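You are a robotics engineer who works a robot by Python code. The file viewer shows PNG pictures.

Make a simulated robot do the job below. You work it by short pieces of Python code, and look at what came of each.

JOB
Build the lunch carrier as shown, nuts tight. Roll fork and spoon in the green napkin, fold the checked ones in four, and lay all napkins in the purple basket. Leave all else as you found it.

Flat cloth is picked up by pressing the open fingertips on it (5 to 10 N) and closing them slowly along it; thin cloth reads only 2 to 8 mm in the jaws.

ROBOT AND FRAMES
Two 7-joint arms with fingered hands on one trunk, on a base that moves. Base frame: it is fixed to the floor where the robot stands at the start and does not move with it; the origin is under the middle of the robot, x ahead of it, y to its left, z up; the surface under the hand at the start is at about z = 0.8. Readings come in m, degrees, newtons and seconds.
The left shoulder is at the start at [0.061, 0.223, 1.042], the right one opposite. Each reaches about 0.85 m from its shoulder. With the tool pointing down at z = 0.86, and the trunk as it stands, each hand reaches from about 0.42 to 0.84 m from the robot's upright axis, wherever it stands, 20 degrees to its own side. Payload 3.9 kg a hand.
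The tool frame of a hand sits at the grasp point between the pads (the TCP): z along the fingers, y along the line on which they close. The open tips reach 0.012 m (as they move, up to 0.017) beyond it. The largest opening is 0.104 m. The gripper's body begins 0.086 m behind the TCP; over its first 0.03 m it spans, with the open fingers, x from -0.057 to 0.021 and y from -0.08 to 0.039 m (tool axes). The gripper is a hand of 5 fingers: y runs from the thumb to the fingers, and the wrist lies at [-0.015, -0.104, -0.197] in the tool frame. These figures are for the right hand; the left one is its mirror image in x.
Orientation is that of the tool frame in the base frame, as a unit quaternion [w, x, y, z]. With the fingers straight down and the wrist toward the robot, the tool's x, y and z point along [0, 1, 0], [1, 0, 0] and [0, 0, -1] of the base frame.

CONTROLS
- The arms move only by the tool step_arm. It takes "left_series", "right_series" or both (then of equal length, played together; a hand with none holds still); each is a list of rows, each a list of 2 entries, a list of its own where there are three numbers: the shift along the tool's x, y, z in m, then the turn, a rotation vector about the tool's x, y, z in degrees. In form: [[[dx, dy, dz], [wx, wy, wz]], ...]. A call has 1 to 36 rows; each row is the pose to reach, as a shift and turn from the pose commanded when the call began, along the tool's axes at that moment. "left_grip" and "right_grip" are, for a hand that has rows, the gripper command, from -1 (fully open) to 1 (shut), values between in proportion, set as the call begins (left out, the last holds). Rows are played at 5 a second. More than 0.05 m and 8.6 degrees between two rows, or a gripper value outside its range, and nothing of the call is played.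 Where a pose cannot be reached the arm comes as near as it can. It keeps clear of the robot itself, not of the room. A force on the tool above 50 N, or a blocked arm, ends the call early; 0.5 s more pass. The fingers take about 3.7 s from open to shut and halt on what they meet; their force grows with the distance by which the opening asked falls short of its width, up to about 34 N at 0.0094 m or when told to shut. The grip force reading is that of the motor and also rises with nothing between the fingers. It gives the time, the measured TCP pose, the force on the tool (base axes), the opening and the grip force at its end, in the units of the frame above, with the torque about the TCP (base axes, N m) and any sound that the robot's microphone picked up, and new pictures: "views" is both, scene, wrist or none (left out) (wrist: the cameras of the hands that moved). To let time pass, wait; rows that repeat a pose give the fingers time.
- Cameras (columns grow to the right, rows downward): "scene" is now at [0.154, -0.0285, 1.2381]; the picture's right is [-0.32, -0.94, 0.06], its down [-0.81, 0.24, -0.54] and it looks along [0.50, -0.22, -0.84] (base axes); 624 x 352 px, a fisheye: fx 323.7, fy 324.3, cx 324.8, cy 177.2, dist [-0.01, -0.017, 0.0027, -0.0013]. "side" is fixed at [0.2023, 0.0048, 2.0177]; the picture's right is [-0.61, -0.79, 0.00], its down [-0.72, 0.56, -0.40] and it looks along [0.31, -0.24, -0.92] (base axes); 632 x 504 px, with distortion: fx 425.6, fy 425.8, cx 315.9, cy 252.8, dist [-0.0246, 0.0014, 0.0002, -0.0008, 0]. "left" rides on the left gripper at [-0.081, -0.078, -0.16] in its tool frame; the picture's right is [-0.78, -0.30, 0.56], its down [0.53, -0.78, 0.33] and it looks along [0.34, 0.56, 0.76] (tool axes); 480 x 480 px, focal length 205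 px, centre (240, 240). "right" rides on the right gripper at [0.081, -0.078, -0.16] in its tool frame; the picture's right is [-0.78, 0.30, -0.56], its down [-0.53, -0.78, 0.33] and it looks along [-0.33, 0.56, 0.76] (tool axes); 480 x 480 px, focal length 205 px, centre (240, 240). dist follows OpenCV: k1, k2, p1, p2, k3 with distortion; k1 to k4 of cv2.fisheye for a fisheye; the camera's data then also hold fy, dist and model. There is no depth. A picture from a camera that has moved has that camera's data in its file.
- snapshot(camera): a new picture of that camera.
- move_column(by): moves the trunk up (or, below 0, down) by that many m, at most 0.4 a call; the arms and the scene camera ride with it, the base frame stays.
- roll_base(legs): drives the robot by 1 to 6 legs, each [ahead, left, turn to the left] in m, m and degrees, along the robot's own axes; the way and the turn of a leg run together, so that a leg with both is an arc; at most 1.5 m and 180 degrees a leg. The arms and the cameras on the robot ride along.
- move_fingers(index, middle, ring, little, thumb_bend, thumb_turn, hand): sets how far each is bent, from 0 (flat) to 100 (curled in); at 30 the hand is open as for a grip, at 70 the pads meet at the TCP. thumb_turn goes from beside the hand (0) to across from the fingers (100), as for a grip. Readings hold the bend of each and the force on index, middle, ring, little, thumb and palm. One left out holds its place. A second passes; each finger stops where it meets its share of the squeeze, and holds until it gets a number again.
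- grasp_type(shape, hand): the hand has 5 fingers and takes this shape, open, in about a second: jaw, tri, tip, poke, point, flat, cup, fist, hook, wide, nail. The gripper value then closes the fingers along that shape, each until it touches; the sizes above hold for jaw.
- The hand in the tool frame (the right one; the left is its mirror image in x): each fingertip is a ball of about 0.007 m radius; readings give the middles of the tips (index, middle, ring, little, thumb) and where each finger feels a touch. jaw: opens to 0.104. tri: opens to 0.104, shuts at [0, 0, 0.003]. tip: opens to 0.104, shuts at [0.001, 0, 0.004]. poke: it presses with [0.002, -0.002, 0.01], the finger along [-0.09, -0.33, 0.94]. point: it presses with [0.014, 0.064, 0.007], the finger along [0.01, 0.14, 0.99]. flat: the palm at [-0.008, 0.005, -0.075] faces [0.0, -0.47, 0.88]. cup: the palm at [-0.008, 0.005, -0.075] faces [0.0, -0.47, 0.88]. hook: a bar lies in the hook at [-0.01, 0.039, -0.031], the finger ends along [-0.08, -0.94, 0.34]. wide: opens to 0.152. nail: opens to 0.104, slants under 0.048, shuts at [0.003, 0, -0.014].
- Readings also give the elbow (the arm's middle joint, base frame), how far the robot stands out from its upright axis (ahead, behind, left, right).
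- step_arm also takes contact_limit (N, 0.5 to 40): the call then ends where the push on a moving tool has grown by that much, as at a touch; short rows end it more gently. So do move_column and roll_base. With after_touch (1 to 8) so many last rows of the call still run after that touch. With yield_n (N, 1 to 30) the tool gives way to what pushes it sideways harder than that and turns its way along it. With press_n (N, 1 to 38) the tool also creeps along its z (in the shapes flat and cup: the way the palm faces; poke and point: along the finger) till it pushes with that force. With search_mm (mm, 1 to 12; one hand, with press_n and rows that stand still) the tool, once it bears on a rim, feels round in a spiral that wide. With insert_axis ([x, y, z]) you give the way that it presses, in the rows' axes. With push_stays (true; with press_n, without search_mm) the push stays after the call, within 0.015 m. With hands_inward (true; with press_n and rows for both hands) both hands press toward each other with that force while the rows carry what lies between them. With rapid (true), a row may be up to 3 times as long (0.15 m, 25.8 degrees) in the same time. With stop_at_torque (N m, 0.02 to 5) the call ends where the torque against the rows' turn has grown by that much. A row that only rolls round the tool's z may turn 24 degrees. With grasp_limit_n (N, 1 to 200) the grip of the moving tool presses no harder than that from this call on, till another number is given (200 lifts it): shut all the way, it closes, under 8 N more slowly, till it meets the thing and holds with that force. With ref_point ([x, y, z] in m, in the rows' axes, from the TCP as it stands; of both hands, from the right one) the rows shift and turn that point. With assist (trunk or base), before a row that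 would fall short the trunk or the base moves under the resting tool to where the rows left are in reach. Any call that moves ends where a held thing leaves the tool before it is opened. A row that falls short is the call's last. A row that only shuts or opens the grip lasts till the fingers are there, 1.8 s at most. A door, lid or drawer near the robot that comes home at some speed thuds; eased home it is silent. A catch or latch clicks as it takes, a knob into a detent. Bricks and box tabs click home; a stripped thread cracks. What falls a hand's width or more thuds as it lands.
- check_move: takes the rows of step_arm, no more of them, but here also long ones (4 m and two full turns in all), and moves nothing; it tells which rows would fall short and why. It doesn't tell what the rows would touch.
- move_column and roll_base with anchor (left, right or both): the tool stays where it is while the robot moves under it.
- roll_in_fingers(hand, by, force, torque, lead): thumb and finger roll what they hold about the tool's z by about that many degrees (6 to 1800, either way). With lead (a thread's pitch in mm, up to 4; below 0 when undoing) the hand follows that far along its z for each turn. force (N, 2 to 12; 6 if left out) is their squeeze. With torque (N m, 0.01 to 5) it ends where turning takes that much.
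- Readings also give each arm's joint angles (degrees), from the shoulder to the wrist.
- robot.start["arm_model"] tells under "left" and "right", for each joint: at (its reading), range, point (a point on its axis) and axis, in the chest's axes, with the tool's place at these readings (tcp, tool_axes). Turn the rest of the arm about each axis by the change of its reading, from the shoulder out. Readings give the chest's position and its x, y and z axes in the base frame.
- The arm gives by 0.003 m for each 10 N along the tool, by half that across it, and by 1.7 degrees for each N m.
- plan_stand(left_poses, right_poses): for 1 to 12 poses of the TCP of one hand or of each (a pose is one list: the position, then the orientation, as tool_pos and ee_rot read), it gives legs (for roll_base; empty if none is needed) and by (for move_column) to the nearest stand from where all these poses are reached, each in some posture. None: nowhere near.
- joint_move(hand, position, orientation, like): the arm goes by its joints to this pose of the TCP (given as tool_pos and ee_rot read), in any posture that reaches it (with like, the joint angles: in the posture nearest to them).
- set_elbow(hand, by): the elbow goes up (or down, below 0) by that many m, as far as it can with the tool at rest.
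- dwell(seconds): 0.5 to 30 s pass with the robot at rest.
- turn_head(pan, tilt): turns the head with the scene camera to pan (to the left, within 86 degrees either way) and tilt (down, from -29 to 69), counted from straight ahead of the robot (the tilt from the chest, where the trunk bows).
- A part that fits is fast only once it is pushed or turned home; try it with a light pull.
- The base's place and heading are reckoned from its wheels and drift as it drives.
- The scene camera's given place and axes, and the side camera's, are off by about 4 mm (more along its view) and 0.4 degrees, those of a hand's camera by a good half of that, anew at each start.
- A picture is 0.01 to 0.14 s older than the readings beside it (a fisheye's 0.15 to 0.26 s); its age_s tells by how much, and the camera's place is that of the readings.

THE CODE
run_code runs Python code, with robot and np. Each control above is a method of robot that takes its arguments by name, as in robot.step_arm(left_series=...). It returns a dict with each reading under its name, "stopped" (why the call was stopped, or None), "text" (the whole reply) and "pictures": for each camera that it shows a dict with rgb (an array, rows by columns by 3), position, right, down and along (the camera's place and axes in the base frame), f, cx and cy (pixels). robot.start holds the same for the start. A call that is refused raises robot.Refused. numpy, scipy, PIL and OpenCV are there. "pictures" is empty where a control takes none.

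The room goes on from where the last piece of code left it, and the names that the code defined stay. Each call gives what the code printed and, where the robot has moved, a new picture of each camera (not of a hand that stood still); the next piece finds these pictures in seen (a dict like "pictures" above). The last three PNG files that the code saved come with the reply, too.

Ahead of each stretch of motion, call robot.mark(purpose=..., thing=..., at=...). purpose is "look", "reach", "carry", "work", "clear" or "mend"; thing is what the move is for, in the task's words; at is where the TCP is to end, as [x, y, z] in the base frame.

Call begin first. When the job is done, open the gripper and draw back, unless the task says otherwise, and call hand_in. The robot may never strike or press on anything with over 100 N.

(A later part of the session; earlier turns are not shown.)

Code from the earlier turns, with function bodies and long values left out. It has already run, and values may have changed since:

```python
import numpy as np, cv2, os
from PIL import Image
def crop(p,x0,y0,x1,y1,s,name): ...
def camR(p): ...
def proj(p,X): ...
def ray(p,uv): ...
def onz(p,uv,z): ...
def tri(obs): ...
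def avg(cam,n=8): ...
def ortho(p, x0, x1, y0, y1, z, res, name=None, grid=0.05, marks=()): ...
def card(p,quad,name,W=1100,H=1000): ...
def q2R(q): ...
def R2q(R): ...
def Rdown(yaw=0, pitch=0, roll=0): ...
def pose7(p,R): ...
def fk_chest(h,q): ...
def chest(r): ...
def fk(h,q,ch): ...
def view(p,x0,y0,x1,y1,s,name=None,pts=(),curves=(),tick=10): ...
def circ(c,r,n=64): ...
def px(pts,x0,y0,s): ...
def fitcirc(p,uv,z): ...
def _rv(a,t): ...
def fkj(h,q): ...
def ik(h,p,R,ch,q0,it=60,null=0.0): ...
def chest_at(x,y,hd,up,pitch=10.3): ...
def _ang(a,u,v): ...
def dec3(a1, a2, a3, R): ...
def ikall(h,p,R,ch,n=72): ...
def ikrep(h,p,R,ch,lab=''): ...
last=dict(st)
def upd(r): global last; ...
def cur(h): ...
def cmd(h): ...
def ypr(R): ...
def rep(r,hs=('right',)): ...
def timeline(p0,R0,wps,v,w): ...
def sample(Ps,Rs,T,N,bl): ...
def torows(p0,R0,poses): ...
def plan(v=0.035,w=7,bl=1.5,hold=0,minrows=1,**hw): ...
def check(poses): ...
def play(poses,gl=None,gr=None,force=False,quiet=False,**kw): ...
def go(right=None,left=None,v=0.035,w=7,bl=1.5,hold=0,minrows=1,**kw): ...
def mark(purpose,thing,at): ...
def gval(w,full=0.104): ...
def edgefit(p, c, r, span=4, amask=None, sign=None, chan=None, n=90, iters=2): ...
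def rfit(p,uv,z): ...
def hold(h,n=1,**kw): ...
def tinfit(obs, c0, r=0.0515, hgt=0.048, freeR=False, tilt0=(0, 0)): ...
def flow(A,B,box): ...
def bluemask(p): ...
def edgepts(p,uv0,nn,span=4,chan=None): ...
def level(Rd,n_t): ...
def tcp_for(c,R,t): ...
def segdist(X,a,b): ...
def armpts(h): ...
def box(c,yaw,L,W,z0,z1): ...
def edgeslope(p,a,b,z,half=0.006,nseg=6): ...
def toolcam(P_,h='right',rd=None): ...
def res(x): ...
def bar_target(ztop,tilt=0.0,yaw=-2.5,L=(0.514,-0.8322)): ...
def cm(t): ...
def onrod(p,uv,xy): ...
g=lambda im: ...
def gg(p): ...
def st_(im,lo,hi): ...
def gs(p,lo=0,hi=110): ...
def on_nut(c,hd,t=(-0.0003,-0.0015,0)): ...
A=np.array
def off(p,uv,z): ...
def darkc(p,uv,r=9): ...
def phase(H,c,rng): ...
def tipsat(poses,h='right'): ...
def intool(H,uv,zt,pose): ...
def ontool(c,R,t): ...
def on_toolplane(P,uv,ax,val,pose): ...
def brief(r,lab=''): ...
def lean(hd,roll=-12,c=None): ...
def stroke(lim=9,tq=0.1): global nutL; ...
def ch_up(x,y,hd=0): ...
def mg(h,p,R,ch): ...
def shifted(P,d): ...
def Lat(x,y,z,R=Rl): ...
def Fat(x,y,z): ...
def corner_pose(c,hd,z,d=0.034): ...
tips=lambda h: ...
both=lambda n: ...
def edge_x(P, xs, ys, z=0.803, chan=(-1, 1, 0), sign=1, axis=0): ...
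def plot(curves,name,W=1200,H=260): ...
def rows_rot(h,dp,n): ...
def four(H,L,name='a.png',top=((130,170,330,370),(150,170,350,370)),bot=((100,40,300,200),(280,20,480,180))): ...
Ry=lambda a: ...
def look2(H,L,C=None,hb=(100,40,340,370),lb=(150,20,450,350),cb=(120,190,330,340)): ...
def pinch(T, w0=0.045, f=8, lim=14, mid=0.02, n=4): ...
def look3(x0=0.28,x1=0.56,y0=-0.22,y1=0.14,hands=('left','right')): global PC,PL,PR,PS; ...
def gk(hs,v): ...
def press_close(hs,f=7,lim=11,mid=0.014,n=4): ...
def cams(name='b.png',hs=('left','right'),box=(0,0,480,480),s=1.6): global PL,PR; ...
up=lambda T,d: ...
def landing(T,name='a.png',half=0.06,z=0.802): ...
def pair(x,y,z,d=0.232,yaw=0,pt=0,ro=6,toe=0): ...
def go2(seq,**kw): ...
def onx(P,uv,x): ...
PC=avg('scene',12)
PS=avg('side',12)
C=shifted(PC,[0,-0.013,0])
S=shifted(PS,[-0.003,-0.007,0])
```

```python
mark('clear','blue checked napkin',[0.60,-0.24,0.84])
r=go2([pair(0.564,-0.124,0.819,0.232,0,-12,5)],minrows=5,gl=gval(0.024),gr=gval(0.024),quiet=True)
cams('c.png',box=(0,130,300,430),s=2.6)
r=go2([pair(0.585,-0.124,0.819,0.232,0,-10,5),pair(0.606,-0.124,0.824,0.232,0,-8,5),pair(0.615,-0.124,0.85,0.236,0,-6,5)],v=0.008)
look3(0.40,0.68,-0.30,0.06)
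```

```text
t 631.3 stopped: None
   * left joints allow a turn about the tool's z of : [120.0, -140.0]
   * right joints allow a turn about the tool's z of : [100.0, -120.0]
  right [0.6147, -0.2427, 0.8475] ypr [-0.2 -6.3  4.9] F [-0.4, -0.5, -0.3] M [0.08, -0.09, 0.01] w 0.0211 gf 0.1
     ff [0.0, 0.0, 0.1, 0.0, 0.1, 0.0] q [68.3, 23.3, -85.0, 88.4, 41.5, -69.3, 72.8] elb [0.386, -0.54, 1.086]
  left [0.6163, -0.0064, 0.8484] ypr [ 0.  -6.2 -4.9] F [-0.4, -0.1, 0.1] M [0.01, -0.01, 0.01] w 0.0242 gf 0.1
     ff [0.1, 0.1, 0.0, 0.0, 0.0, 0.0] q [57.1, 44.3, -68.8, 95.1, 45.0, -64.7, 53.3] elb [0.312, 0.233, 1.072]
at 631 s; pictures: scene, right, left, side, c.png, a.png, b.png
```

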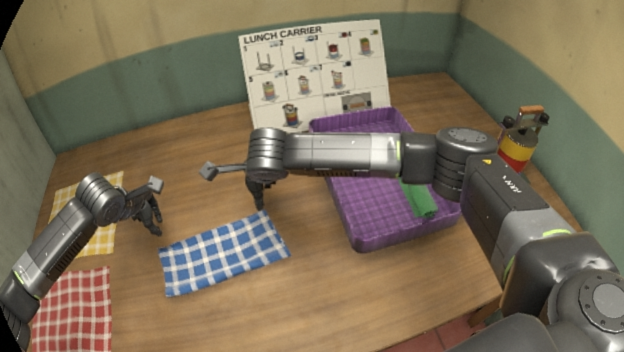

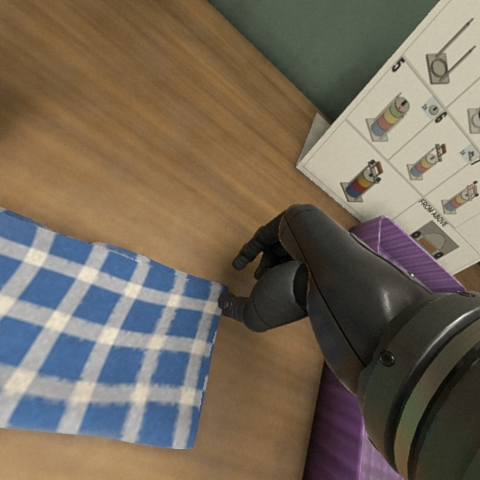

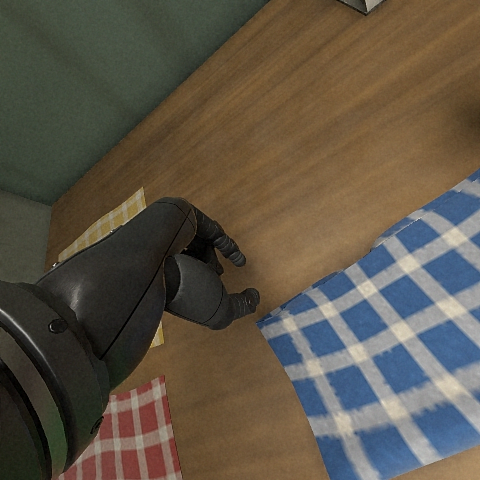

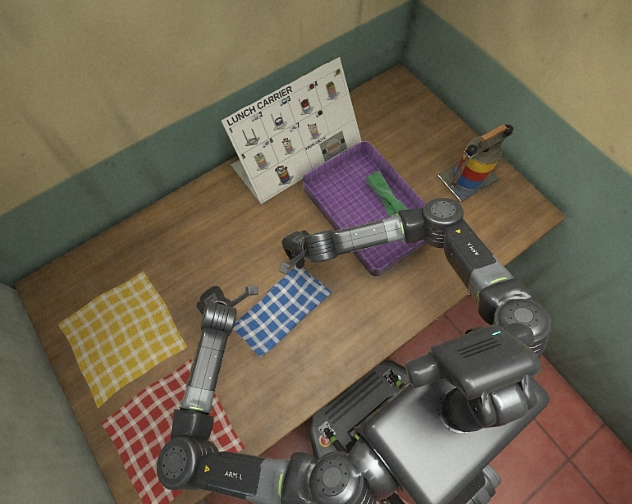

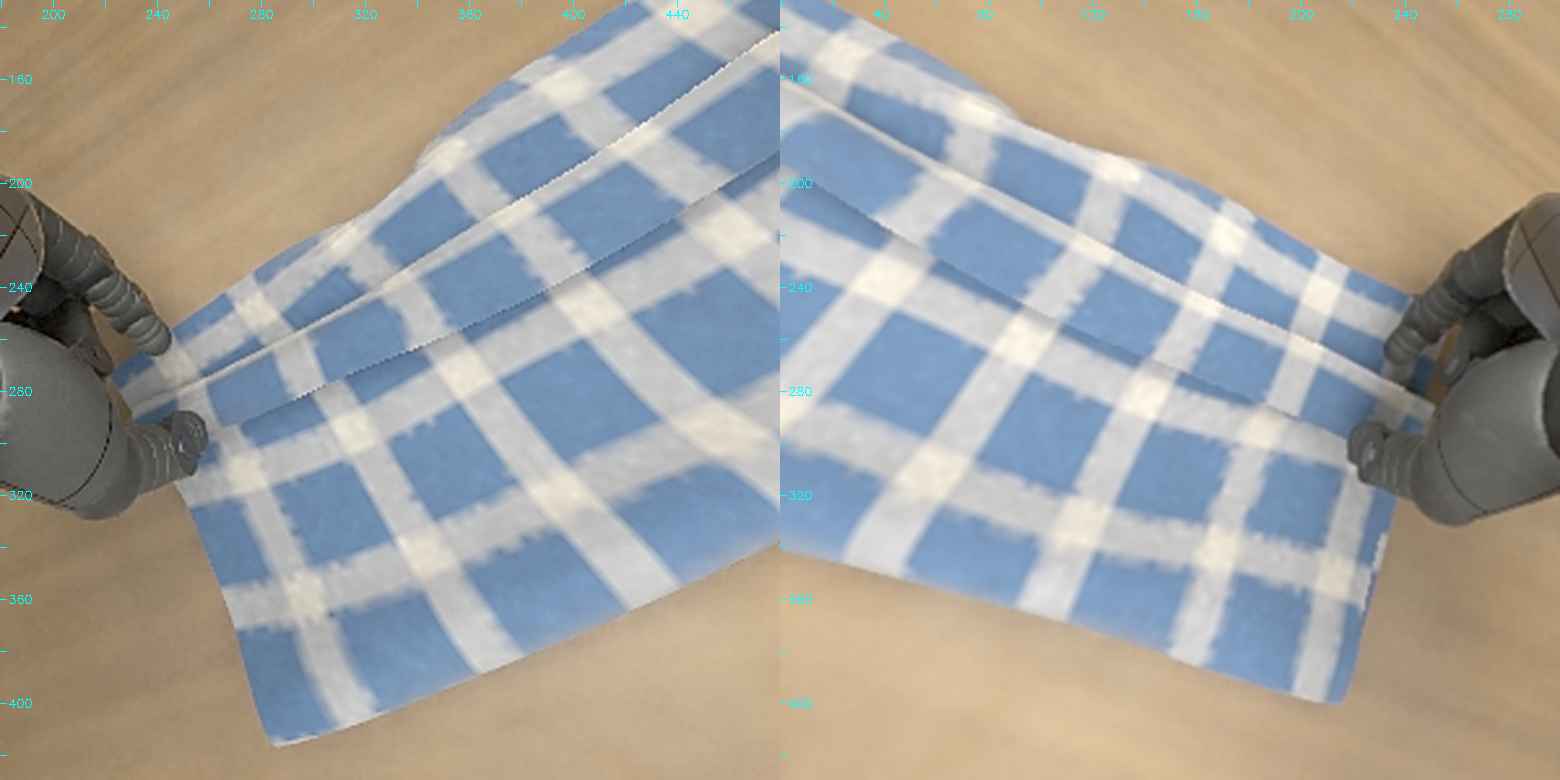

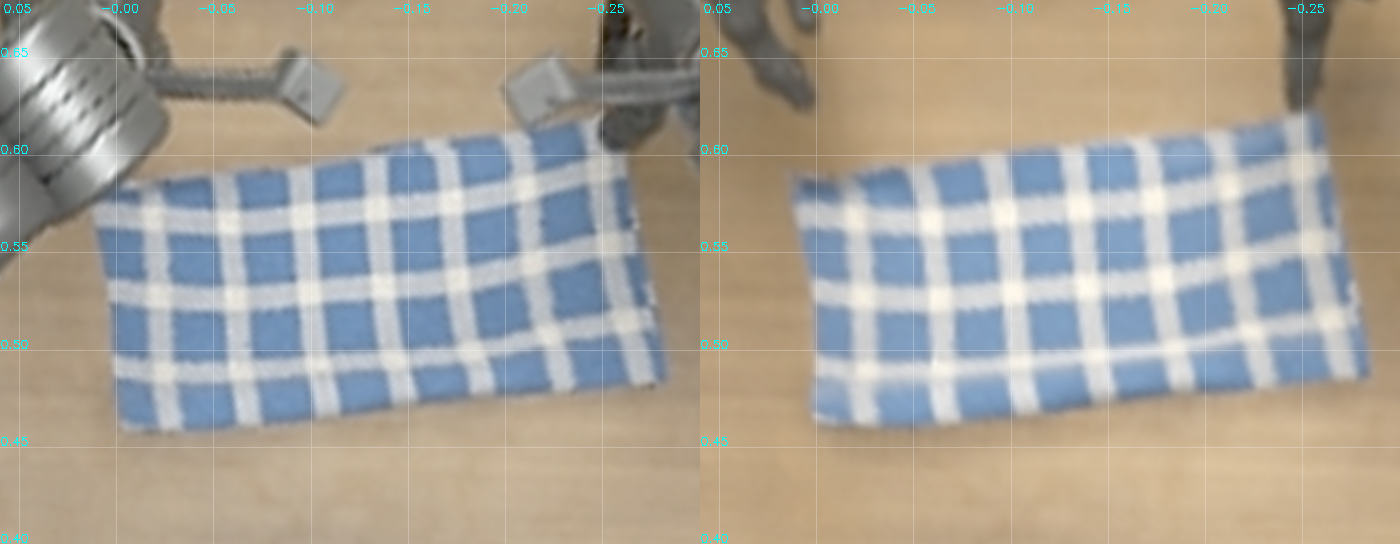

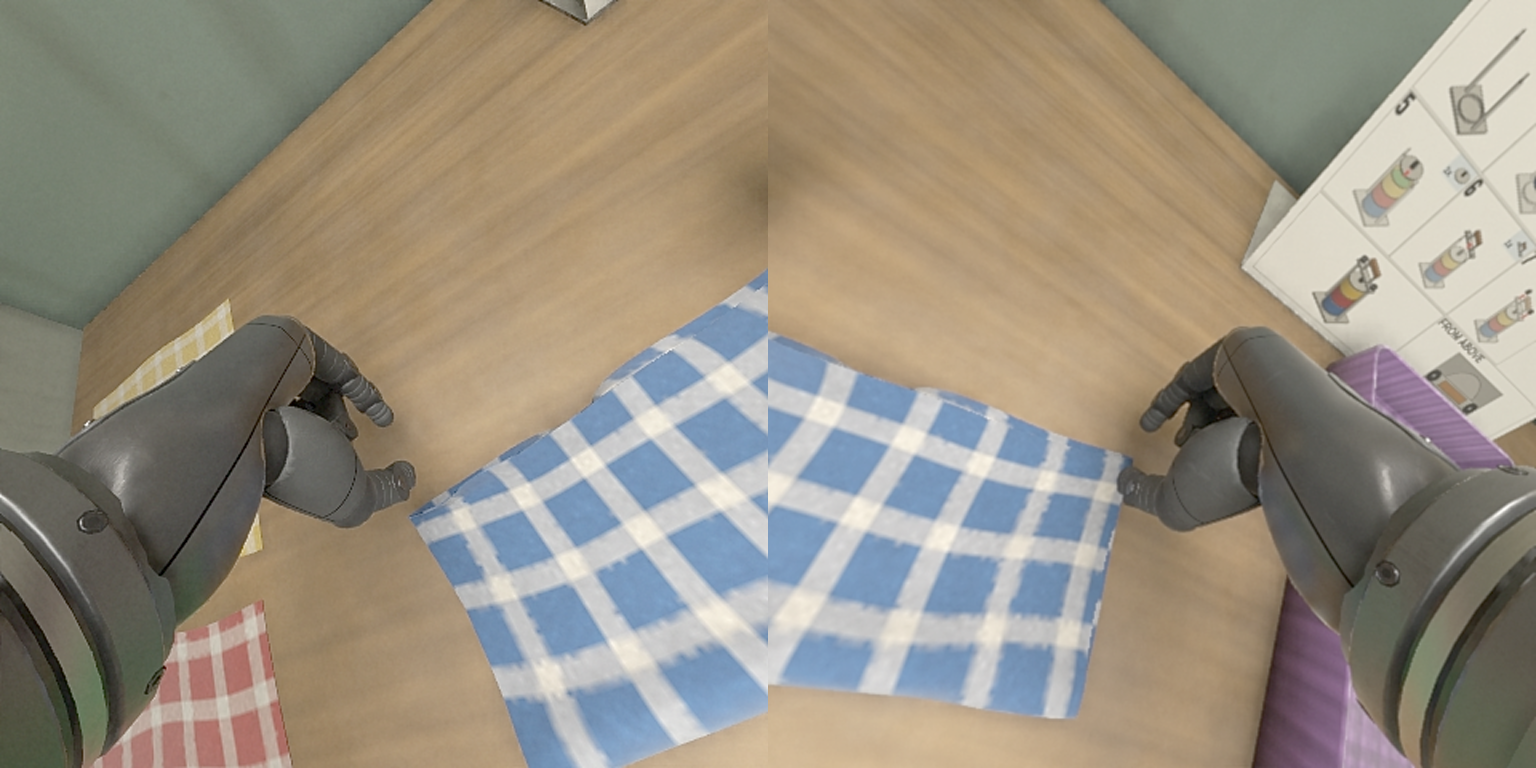

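```python
TL=(A([0.486,-0.138,0.816]),Rdown(-83.5,-0.6,8)); TR=(A([0.584,-0.126,0.816]),Rdown(96.5,-1.2,0))
print('left wrist',TL[0]+TL[1]@A([0.015,-0.104,-0.197]),'right wrist',TR[0]+TR[1]@A([-0.015,-0.104,-0.197]))
ch=chest(last); ikrep('left',*TL,ch); ikrep('right',*TR,ch)
wr=[(A([0.61,-0.225,0.875]),Rdown(35,-3,2)),(A([0.595,-0.175,0.875]),Rdown(80,-1,0)),up(TR,0.025)]
wl=[(A([0.56,-0.02,0.875]),Rdown(-35,-3,0)),(A([0.495,-0.08,0.875]),Rdown(-72,-1,6)),up(TL,0.025)]
P=plan(right=wr,left=wl,v=0.025,w=6.5,bl=2)
print(check(P))
print(check(plan(right=wr+[TR],left=wl+[TL],v=0.025,w=6.5,bl=2)))
```

```text
left wrist [ 0.4618 -0.0382  1.0142] right wrist [ 0.6102 -0.2235  1.0151]
    32 mg 37 [ 24.  25. -35. 107.  53. -77. -44.] elb [0.24 0.15 0.93] range y [-0.09  0.23] z [0.89 1.24]
    30 mg 28 [ 72.   5. -92.  54. 107. -54. -60.] elb [ 0.41 -0.44  1.09] range y [-0.44 -0.3 ] z [0.99 1.18]
every row is in reach
every row is in reach
at 631 s; pictures: scene, side
```

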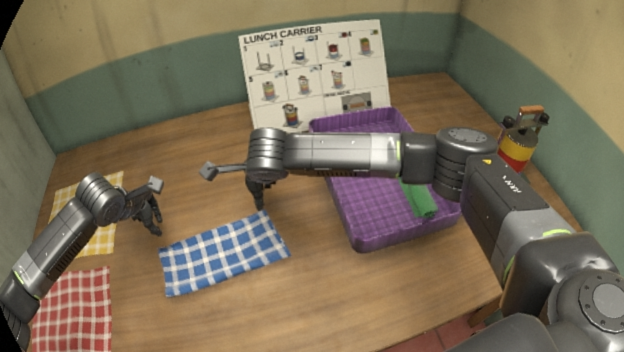

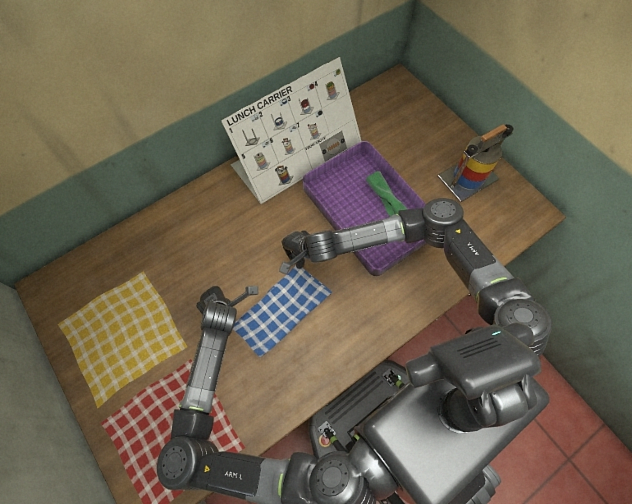

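```python
def handsph(h,p,R):
    s=1 if h=='right' else -1
    pts=[((0,0,0),0.012),((0,0.025,-0.02),0.012),((0,-0.028,-0.02),0.012),((0.008,0.03,-0.06),0.014),((-0.02,0.015,-0.06),0.02),((-0.042,0.012,-0.065),0.016),((0,-0.04,-0.06),0.016),
         ((0.003,0.015,-0.095),0.021),((-0.036,0.012,-0.095),0.021),((0,-0.045,-0.1),0.022),((-0.015,-0.03,-0.125),0.036),((-0.015,-0.068,-0.16),0.036),((-0.015,-0.104,-0.197),0.048),
         ((0.081,-0.078,-0.16),0.022),((0.045,-0.075,-0.165),0.008)]
    return A([p+R@(A(c)*[s,1,1]) for c,_ in pts]),A([r for _,r in pts])
def clear2(Lp,Rp):
    a,ra=handsph('left',*Lp);b,rb=handsph('right',*Rp)
    D=np.linalg.norm(a[:,None]-b[None],axis=2)-ra[:,None]-rb[None]
    i,j=np.unravel_index(D.argmin(),D.shape); return round(D.min(),3),int(i),int(j)
print([clear2(l,r_) for l,r_ in zip(P['left'],P['right'])])
mark('reach','blue checked napkin',TR[0])
r=play(P,gl=gval(0.036),gr=gval(0.036))
landing({'left':TL,'right':TR},half=0.07)
cams()
```

```text
[(np.float64(0.061), 13, 13), (np.float64(0.065), 13, 13), (np.float64(0.073), 13, 13), (np.float64(0.084), 13, 13), (np.float64(0.096), 13, 13), (np.float64(0.11), 13, 13), (np.float64(0.122), 13, 13), (np.float64(0.112), 3, 3), (np.float64(0.098), 3, 3), (np.float64(0.088), 3, 3), (np.float64(0.081), 3, 3), (np.float64(0.072), 4, 3), (np.float64(0.056), 5, 3), (np.float64(0.036), 5, 3), (np.float64(0.028), 5, 3), (np.float64(0.033), 5, 7), (np.float64(0.037), 5, 7)]
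t 635.2 stopped: None
   * left joints allow a turn about the tool's z of : [90.0, -140.0]
   * right joints allow a turn about the tool's z of : [90.0, -30.0]
  right [0.5837, -0.126, 0.8385] ypr [96.  -1.2  0.6] F [-0.4, -0.4, -0.1] M [0.06, -0.06, -0.04] w 0.0304 gf 0.1
     ff [0.1, 0.1, 0.0, 0.0, 0.0, 0.0] q [69.2, 6.2, -82.2, 57.2, 98.0, -59.5, -55.1] elb [0.406, -0.444, 1.085]
  left [0.4873, -0.1376, 0.8391] ypr [-83.7  -0.7   8. ] F [0.3, 0.1, -0.1] M [-0.06, 0.05, -0.02] w 0.0355 gf 0.1
     ff [0.0, 0.0, 0.0, 0.0, 0.0, 0.1] q [58.8, 43.0, -80.5, 108.7, 70.0, -48.7, -23.8] elb [0.319, 0.227, 1.073]
at 635 s; pictures: scene, right, left, side, a.png, b.png
```

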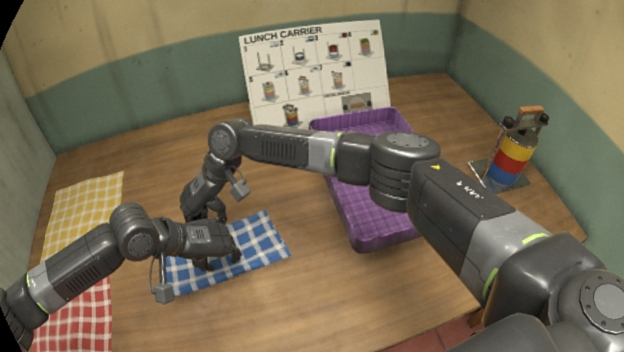

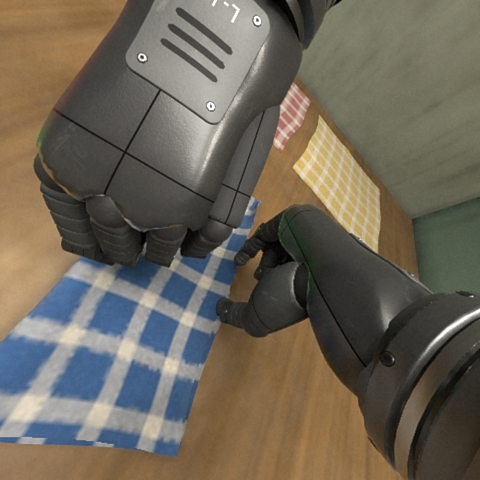

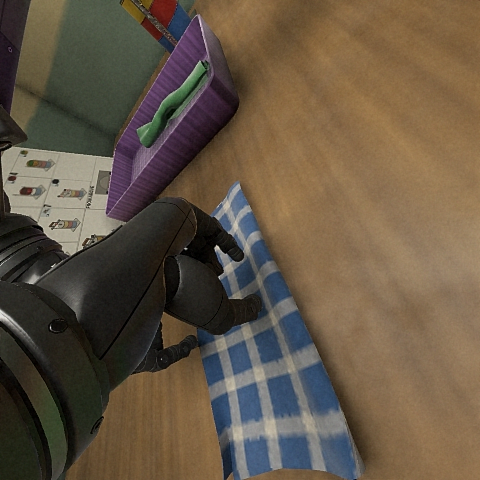

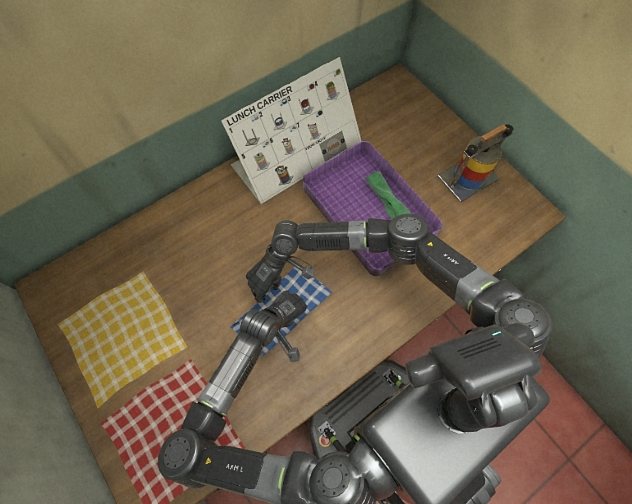

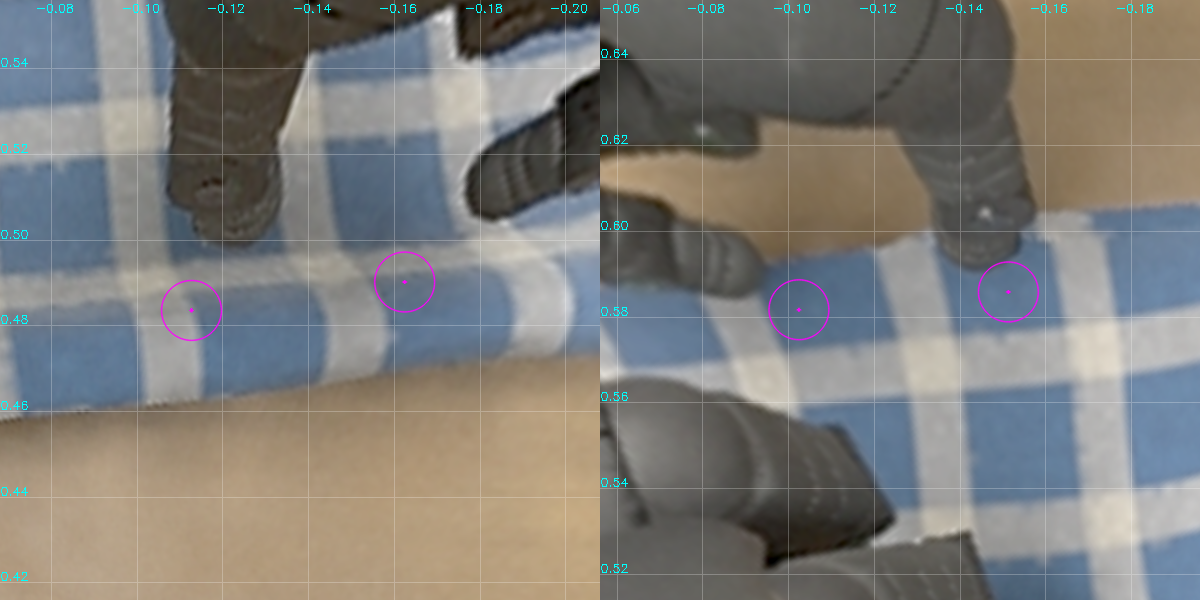

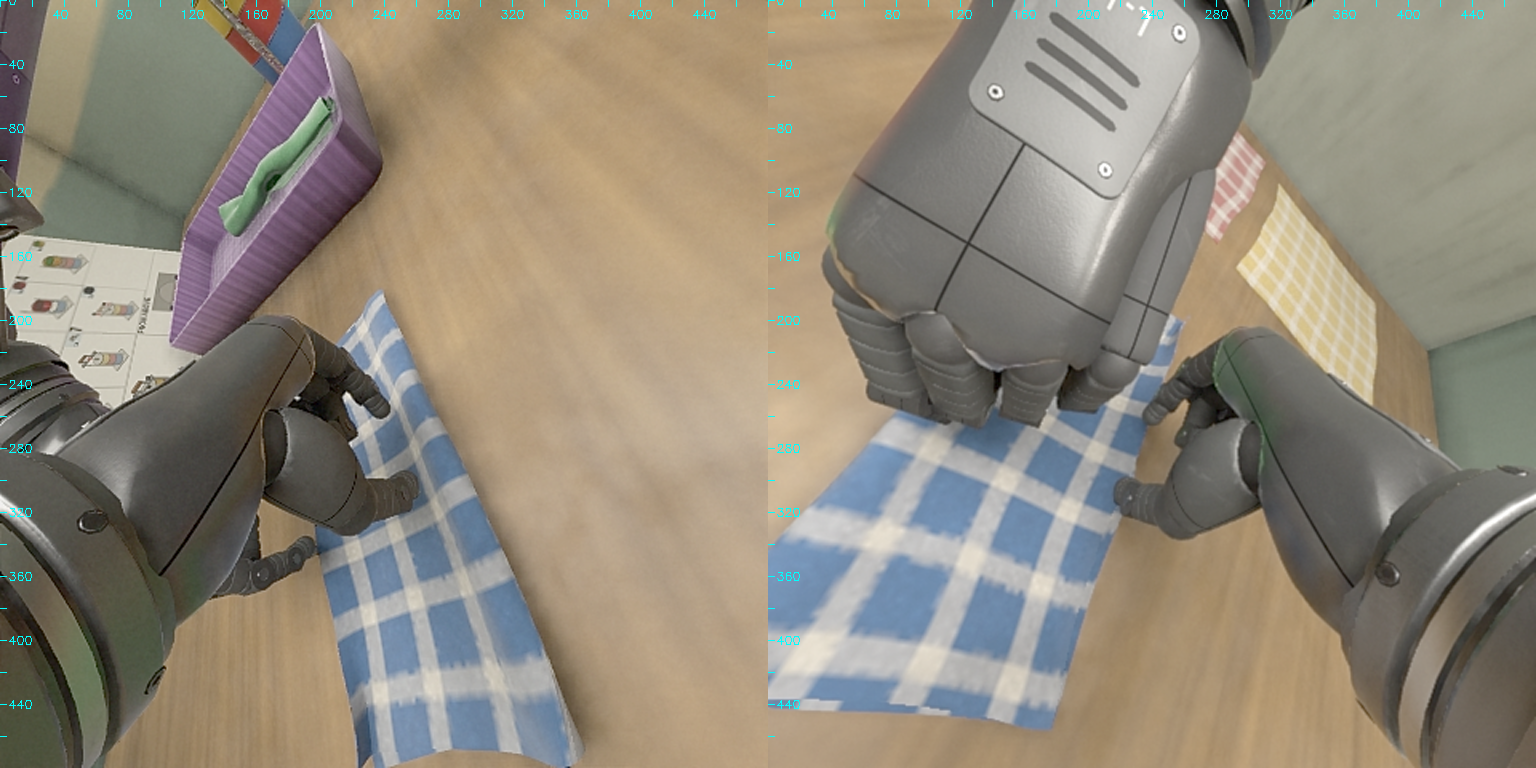

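```python
PL=avg('left',10);view(gg(PL),110,30,240,190,6,'c.png')
TR=(A([0.5805,-0.1265,0.817]),TR[1]); TL=(A([0.484,-0.138,0.817]),TL[1])
r=go(right=[up(TR,0.006),TR+(0.004,)],left=[up(TL,0.006),TL+(0.004,)],v=0.007,quiet=True,gl=gval(0.038),gr=gval(0.038))
press_close(['left','right'],f=8,lim=12)
cams('a.png',box=(60,140,340,420),s=2.8)
```

```text
left press [0.4858, -0.1389, 0.8126] [-1.4, 0.9, 9.7] [0.6, 0.0, 0.1, 0.0, 0.1, 0.0] 0.0359 [-0.0001, 0.0257, 0.0034] [0.0004, -0.0276, 0.0034]
right press [0.5806, -0.1251, 0.8128] [-0.1, -1.0, 7.7] [0.1, 0.0, 0.0, 0.0, 0.0, 0.1] 0.0363 [-0.0004, 0.0249, 0.0041] [-0.0001, -0.0271, 0.0032]
left shut 641.2 [0.4865, -0.1392, 0.8113] [0.5, -1.0, 8.5] w 0.0086 gf 11.8 [-0.0015, 0.0062, 0.0018] [-0.0003, -0.0078, 0.002]
right shut 641.2 [0.5804, -0.1262, 0.8114] [-0.8, -1.3, 10.4] w 0.0109 gf 11.9 [0.0025, 0.0081, 0.0027] [0.002, -0.0065, 0.001]
at 641 s; pictures: scene, right, left, side, c.png, a.png
```

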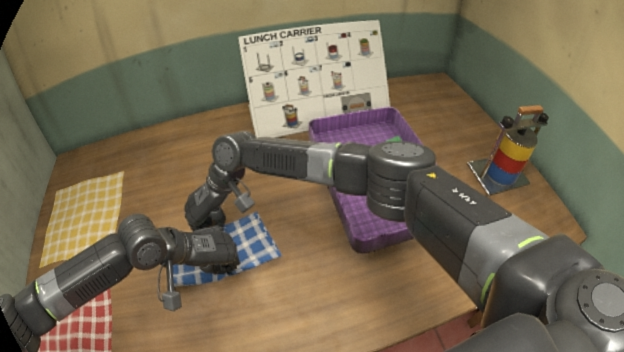

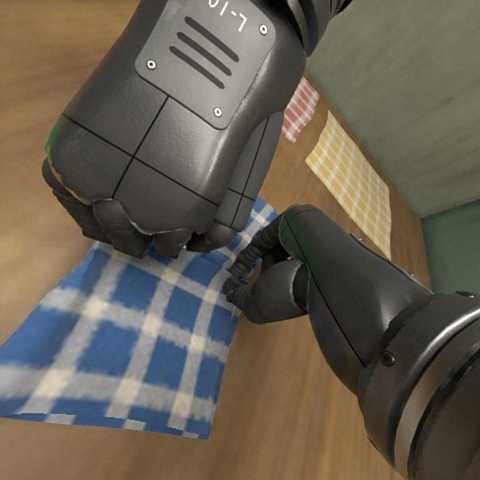

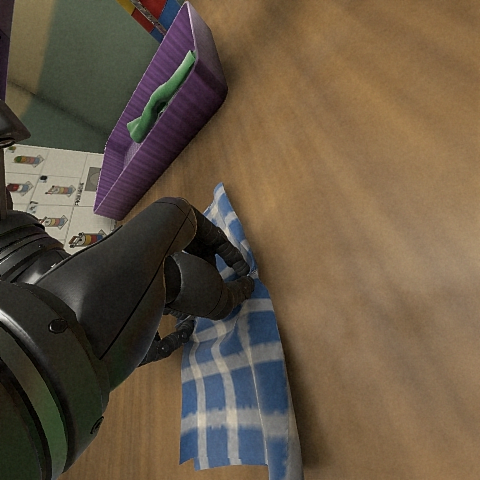

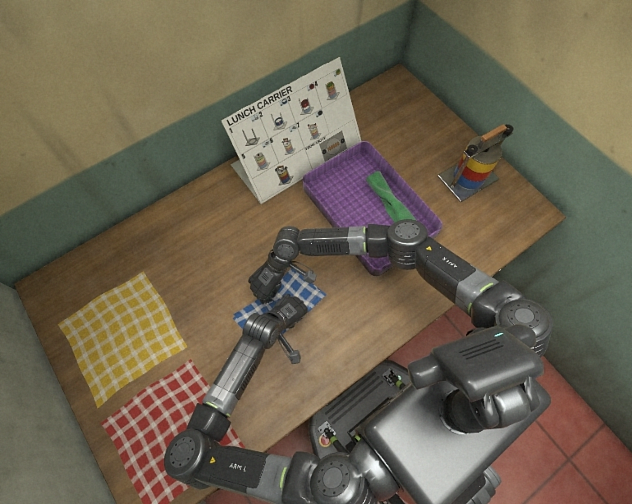

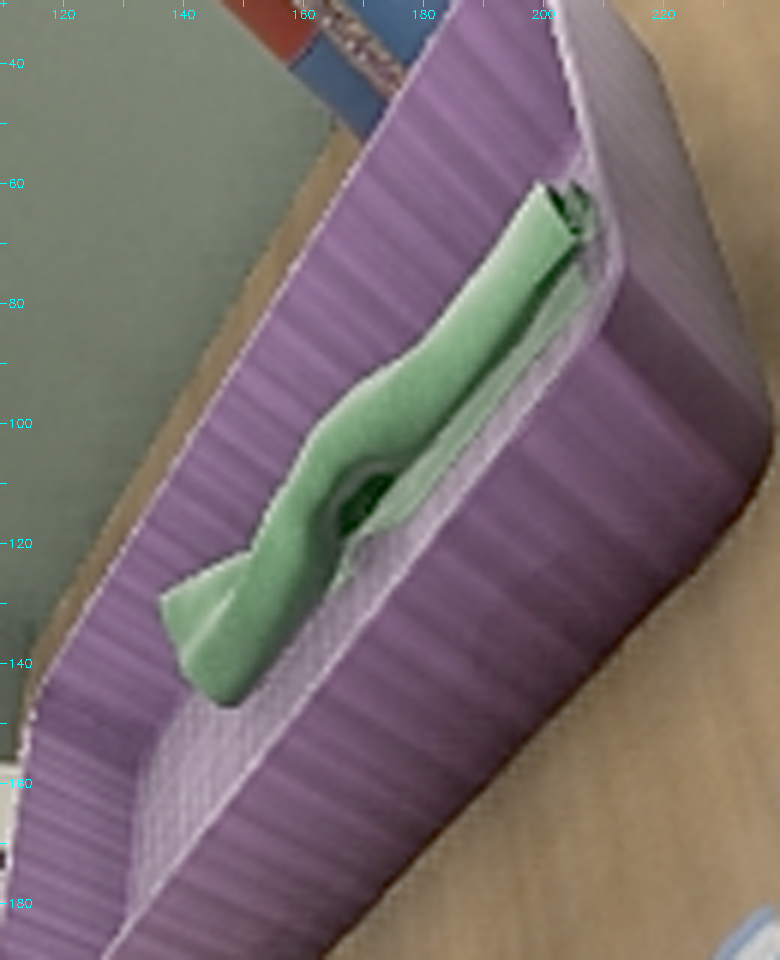

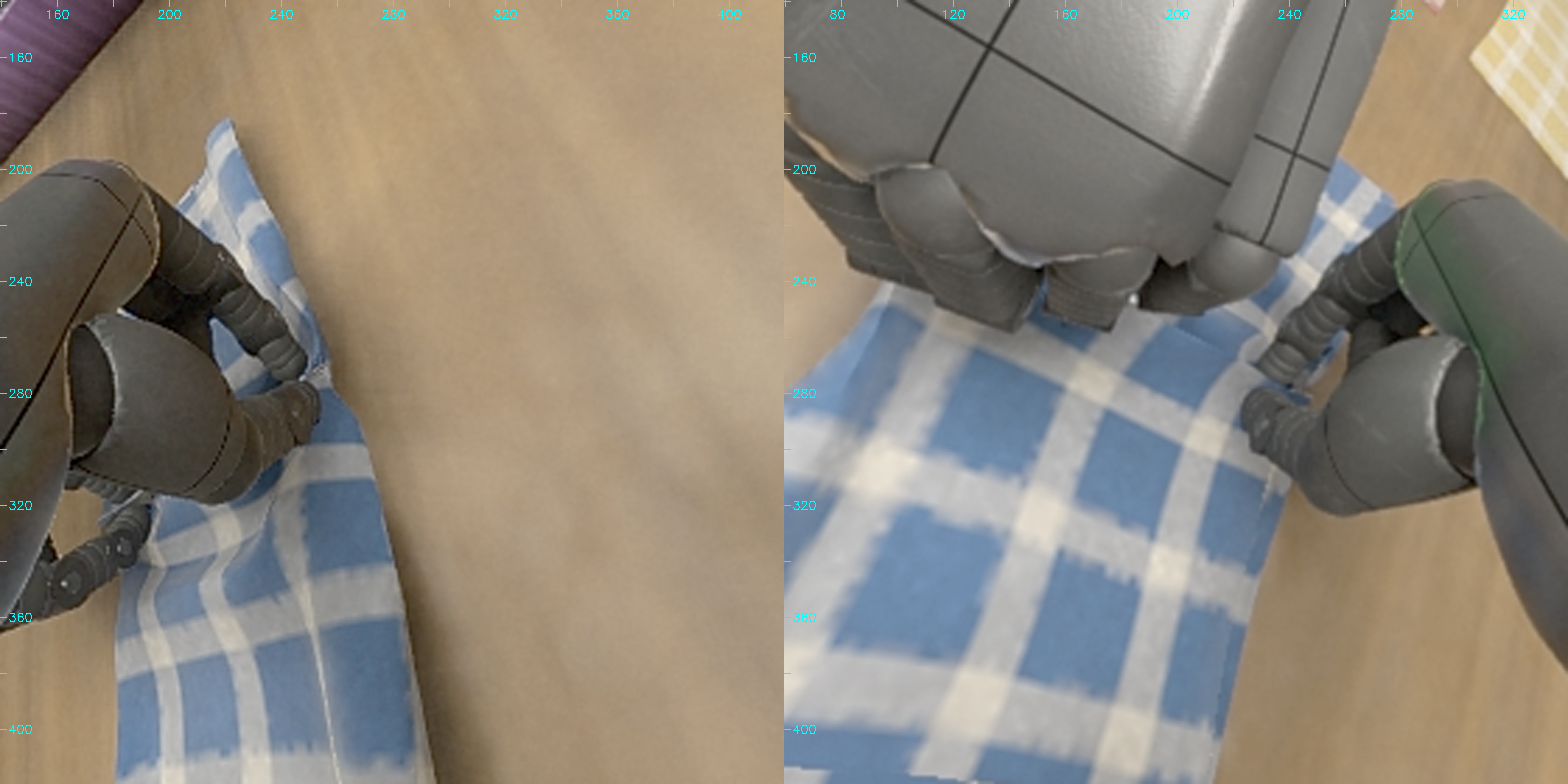

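```python
pl,Rl=cur('left');pr,Rr=cur('right')
mark('work','blue checked napkin',pr+[0,0,0.15])
r=go(right=[(pr+[0,0,0.012],Rr,0.004),(pr+[0.0,0,0.06],Rr)],left=[(pl+[0,0,0.012],Rl,0.004),(pl+[0.0,0,0.06],Rl)],v=0.01)
cams('a.png',box=(0,120,340,460),s=2.3)
PC=avg('scene',4);view(gg(PC),130,170,320,310,5,'b.png');
```

```text
t 644.5 stopped: None
   * left joints allow a turn about the tool's z of : [90.0, -110.0]
   * right joints allow a turn about the tool's z of : [90.0, -40.0]
  right [0.5805, -0.1263, 0.8656] ypr [96.4 -1.1  0.4] F [-0.8, -0.4, -0.5] M [0.09, -0.1, -0.06] w 0.0097 gf 12.1
     ff [0.0, 0.1, 0.0, 0.1, 0.1, 0.0] q [71.3, 7.8, -81.6, 61.4, 98.0, -60.9, -52.0] elb [0.409, -0.454, 1.097]
  left [0.4865, -0.1377, 0.8653] ypr [-83.6  -0.6   8. ] F [0.5, -0.1, -0.3] M [-0.03, 0.07, -0.03] w 0.0066 gf 6.0
     ff [0.0, 0.0, 0.1, 0.1, 0.0, 0.0] q [60.6, 43.7, -78.5, 111.3, 71.4, -51.6, -22.3] elb [0.321, 0.23, 1.082]
at 644 s; pictures: scene, right, left, side, a.png, b.png
```

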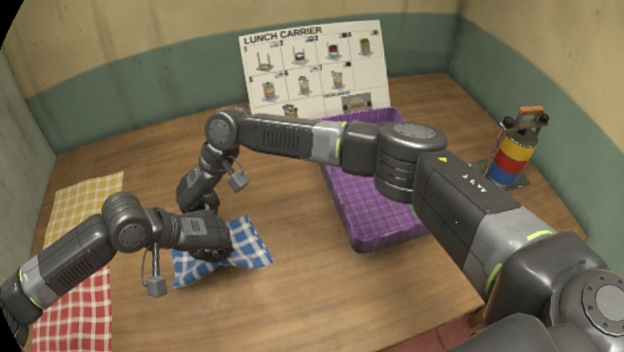

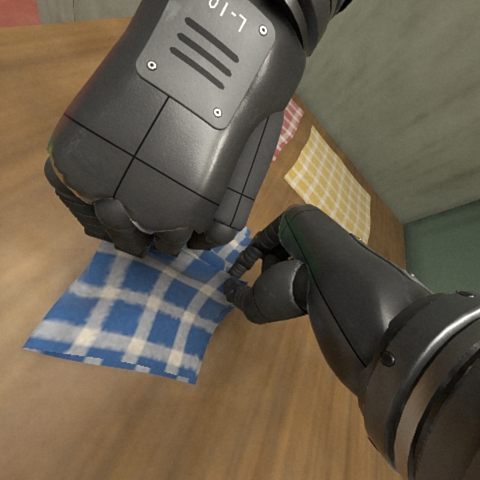

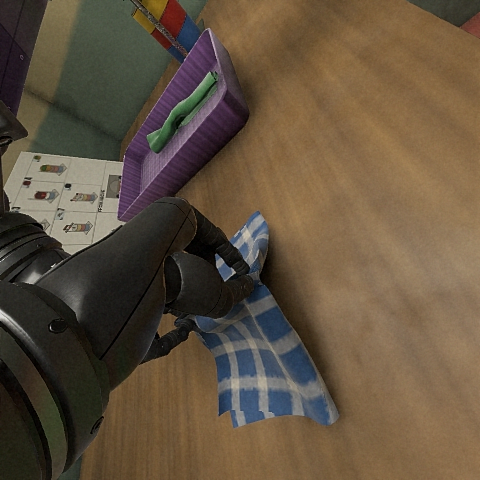

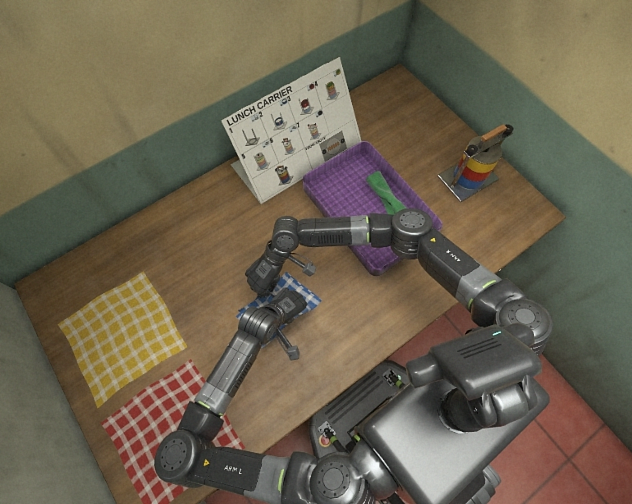

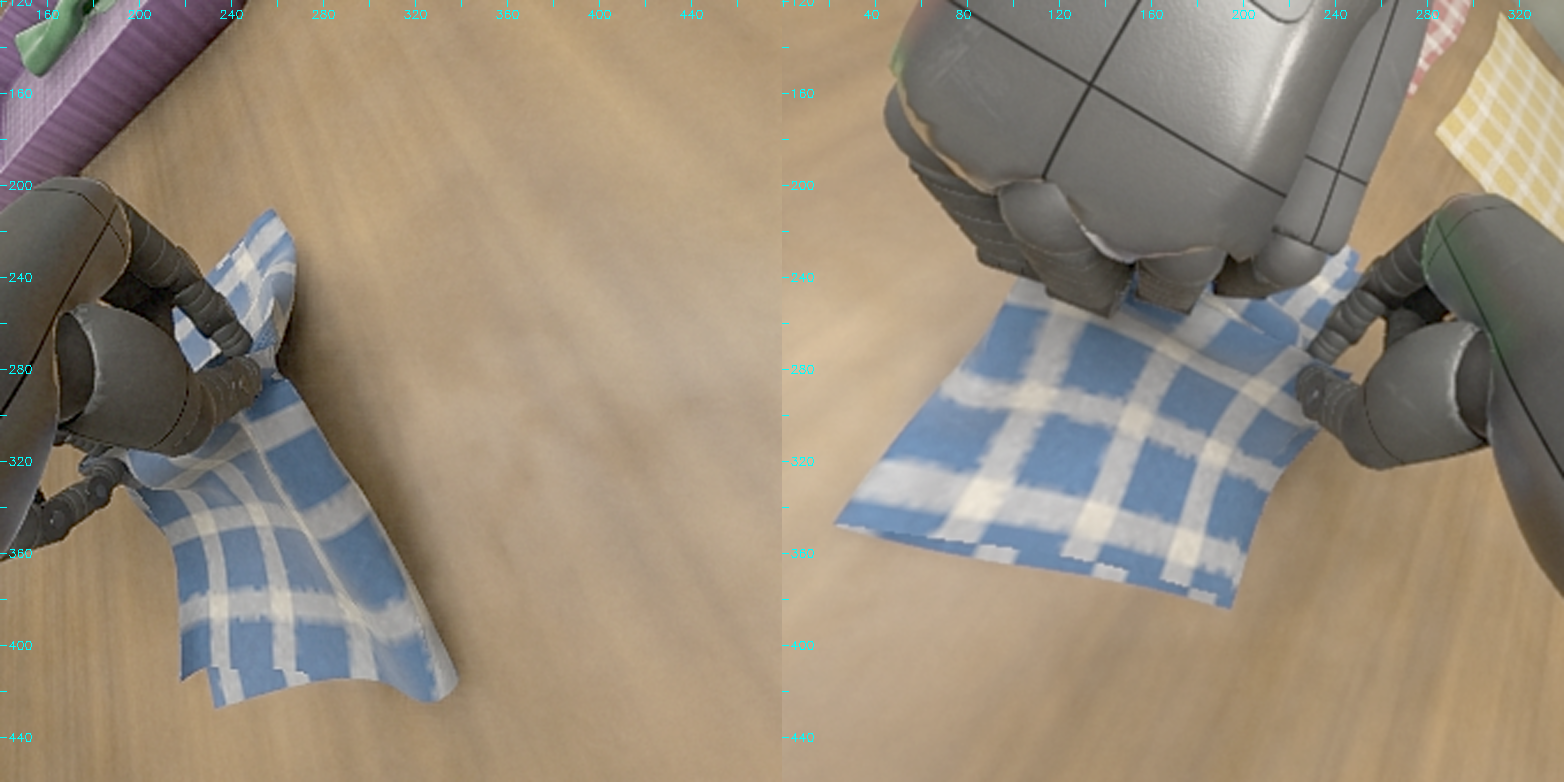

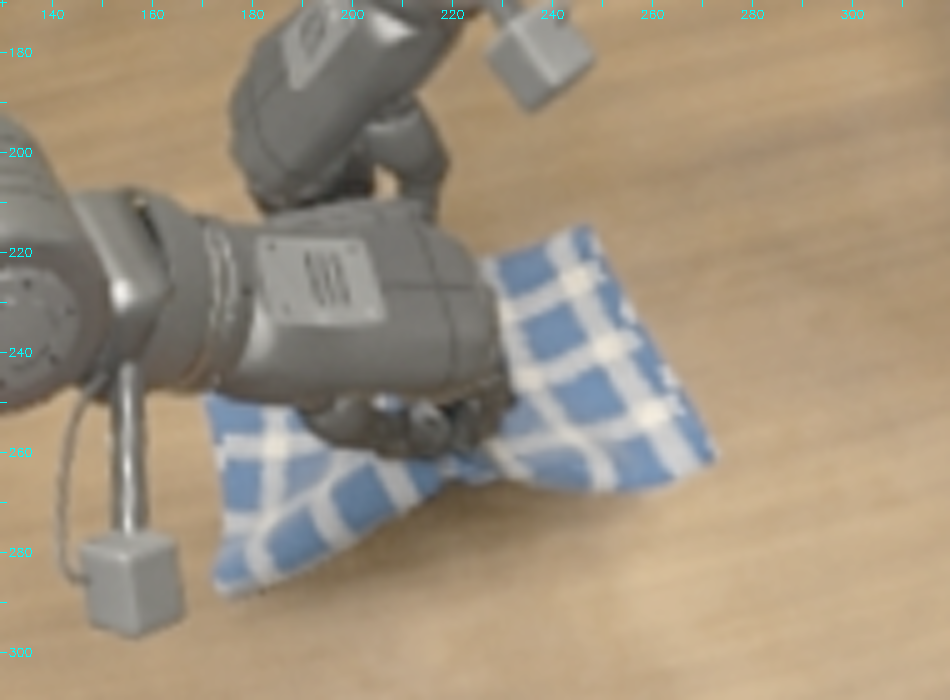

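```python
pl,Rl=cmd('left');pr,Rr=cmd('right')
r=go(right=[(pr+[0.0,0,0.085],Rr)],left=[(pl+[0.0,0,0.085],Rl)],v=0.012,gl=1,gr=1)
print(r['left_fingertips'][0],r['left_fingertips'][4])
cams('a.png',box=(0,120,340,460),s=2.3)
PC=avg('scene',4);view(gg(PC),110,150,300,310,5,'b.png');
```

```text
t 646.7 stopped: None
   * left joints allow a turn about the tool's z of : [90.0, -150.0]
   * right joints allow a turn about the tool's z of : [90.0, -40.0]
  right [0.5806, -0.1264, 0.9505] ypr [96.4 -1.1  0.4] F [-0.5, -0.4, -0.5] M [0.08, -0.07, -0.05] w 0.0097 gf 12.6
     ff [0.0, 0.0, 0.1, 0.0, 0.0, 0.1] q [79.0, 9.7, -79.4, 67.2, 100.5, -66.4, -45.1] elb [0.42, -0.465, 1.14]
  left [0.4865, -0.1384, 0.9504] ypr [-83.6  -0.6   8. ] F [0.0, 0.0, -0.2] M [-0.03, 0.01, 0.0] w 0.0066 gf 5.6
     ff [0.0, 0.0, 0.0, 0.0, 0.0, 0.0] q [68.6, 44.5, -73.2, 116.3, 78.8, -60.4, -18.1] elb [0.333, 0.234, 1.116]
[-0.0007, 0.0071, 0.0036] [-0.0004, -0.0065, 0.0021]
at 648 s; pictures: scene, right, left, side, a.png, b.png
```

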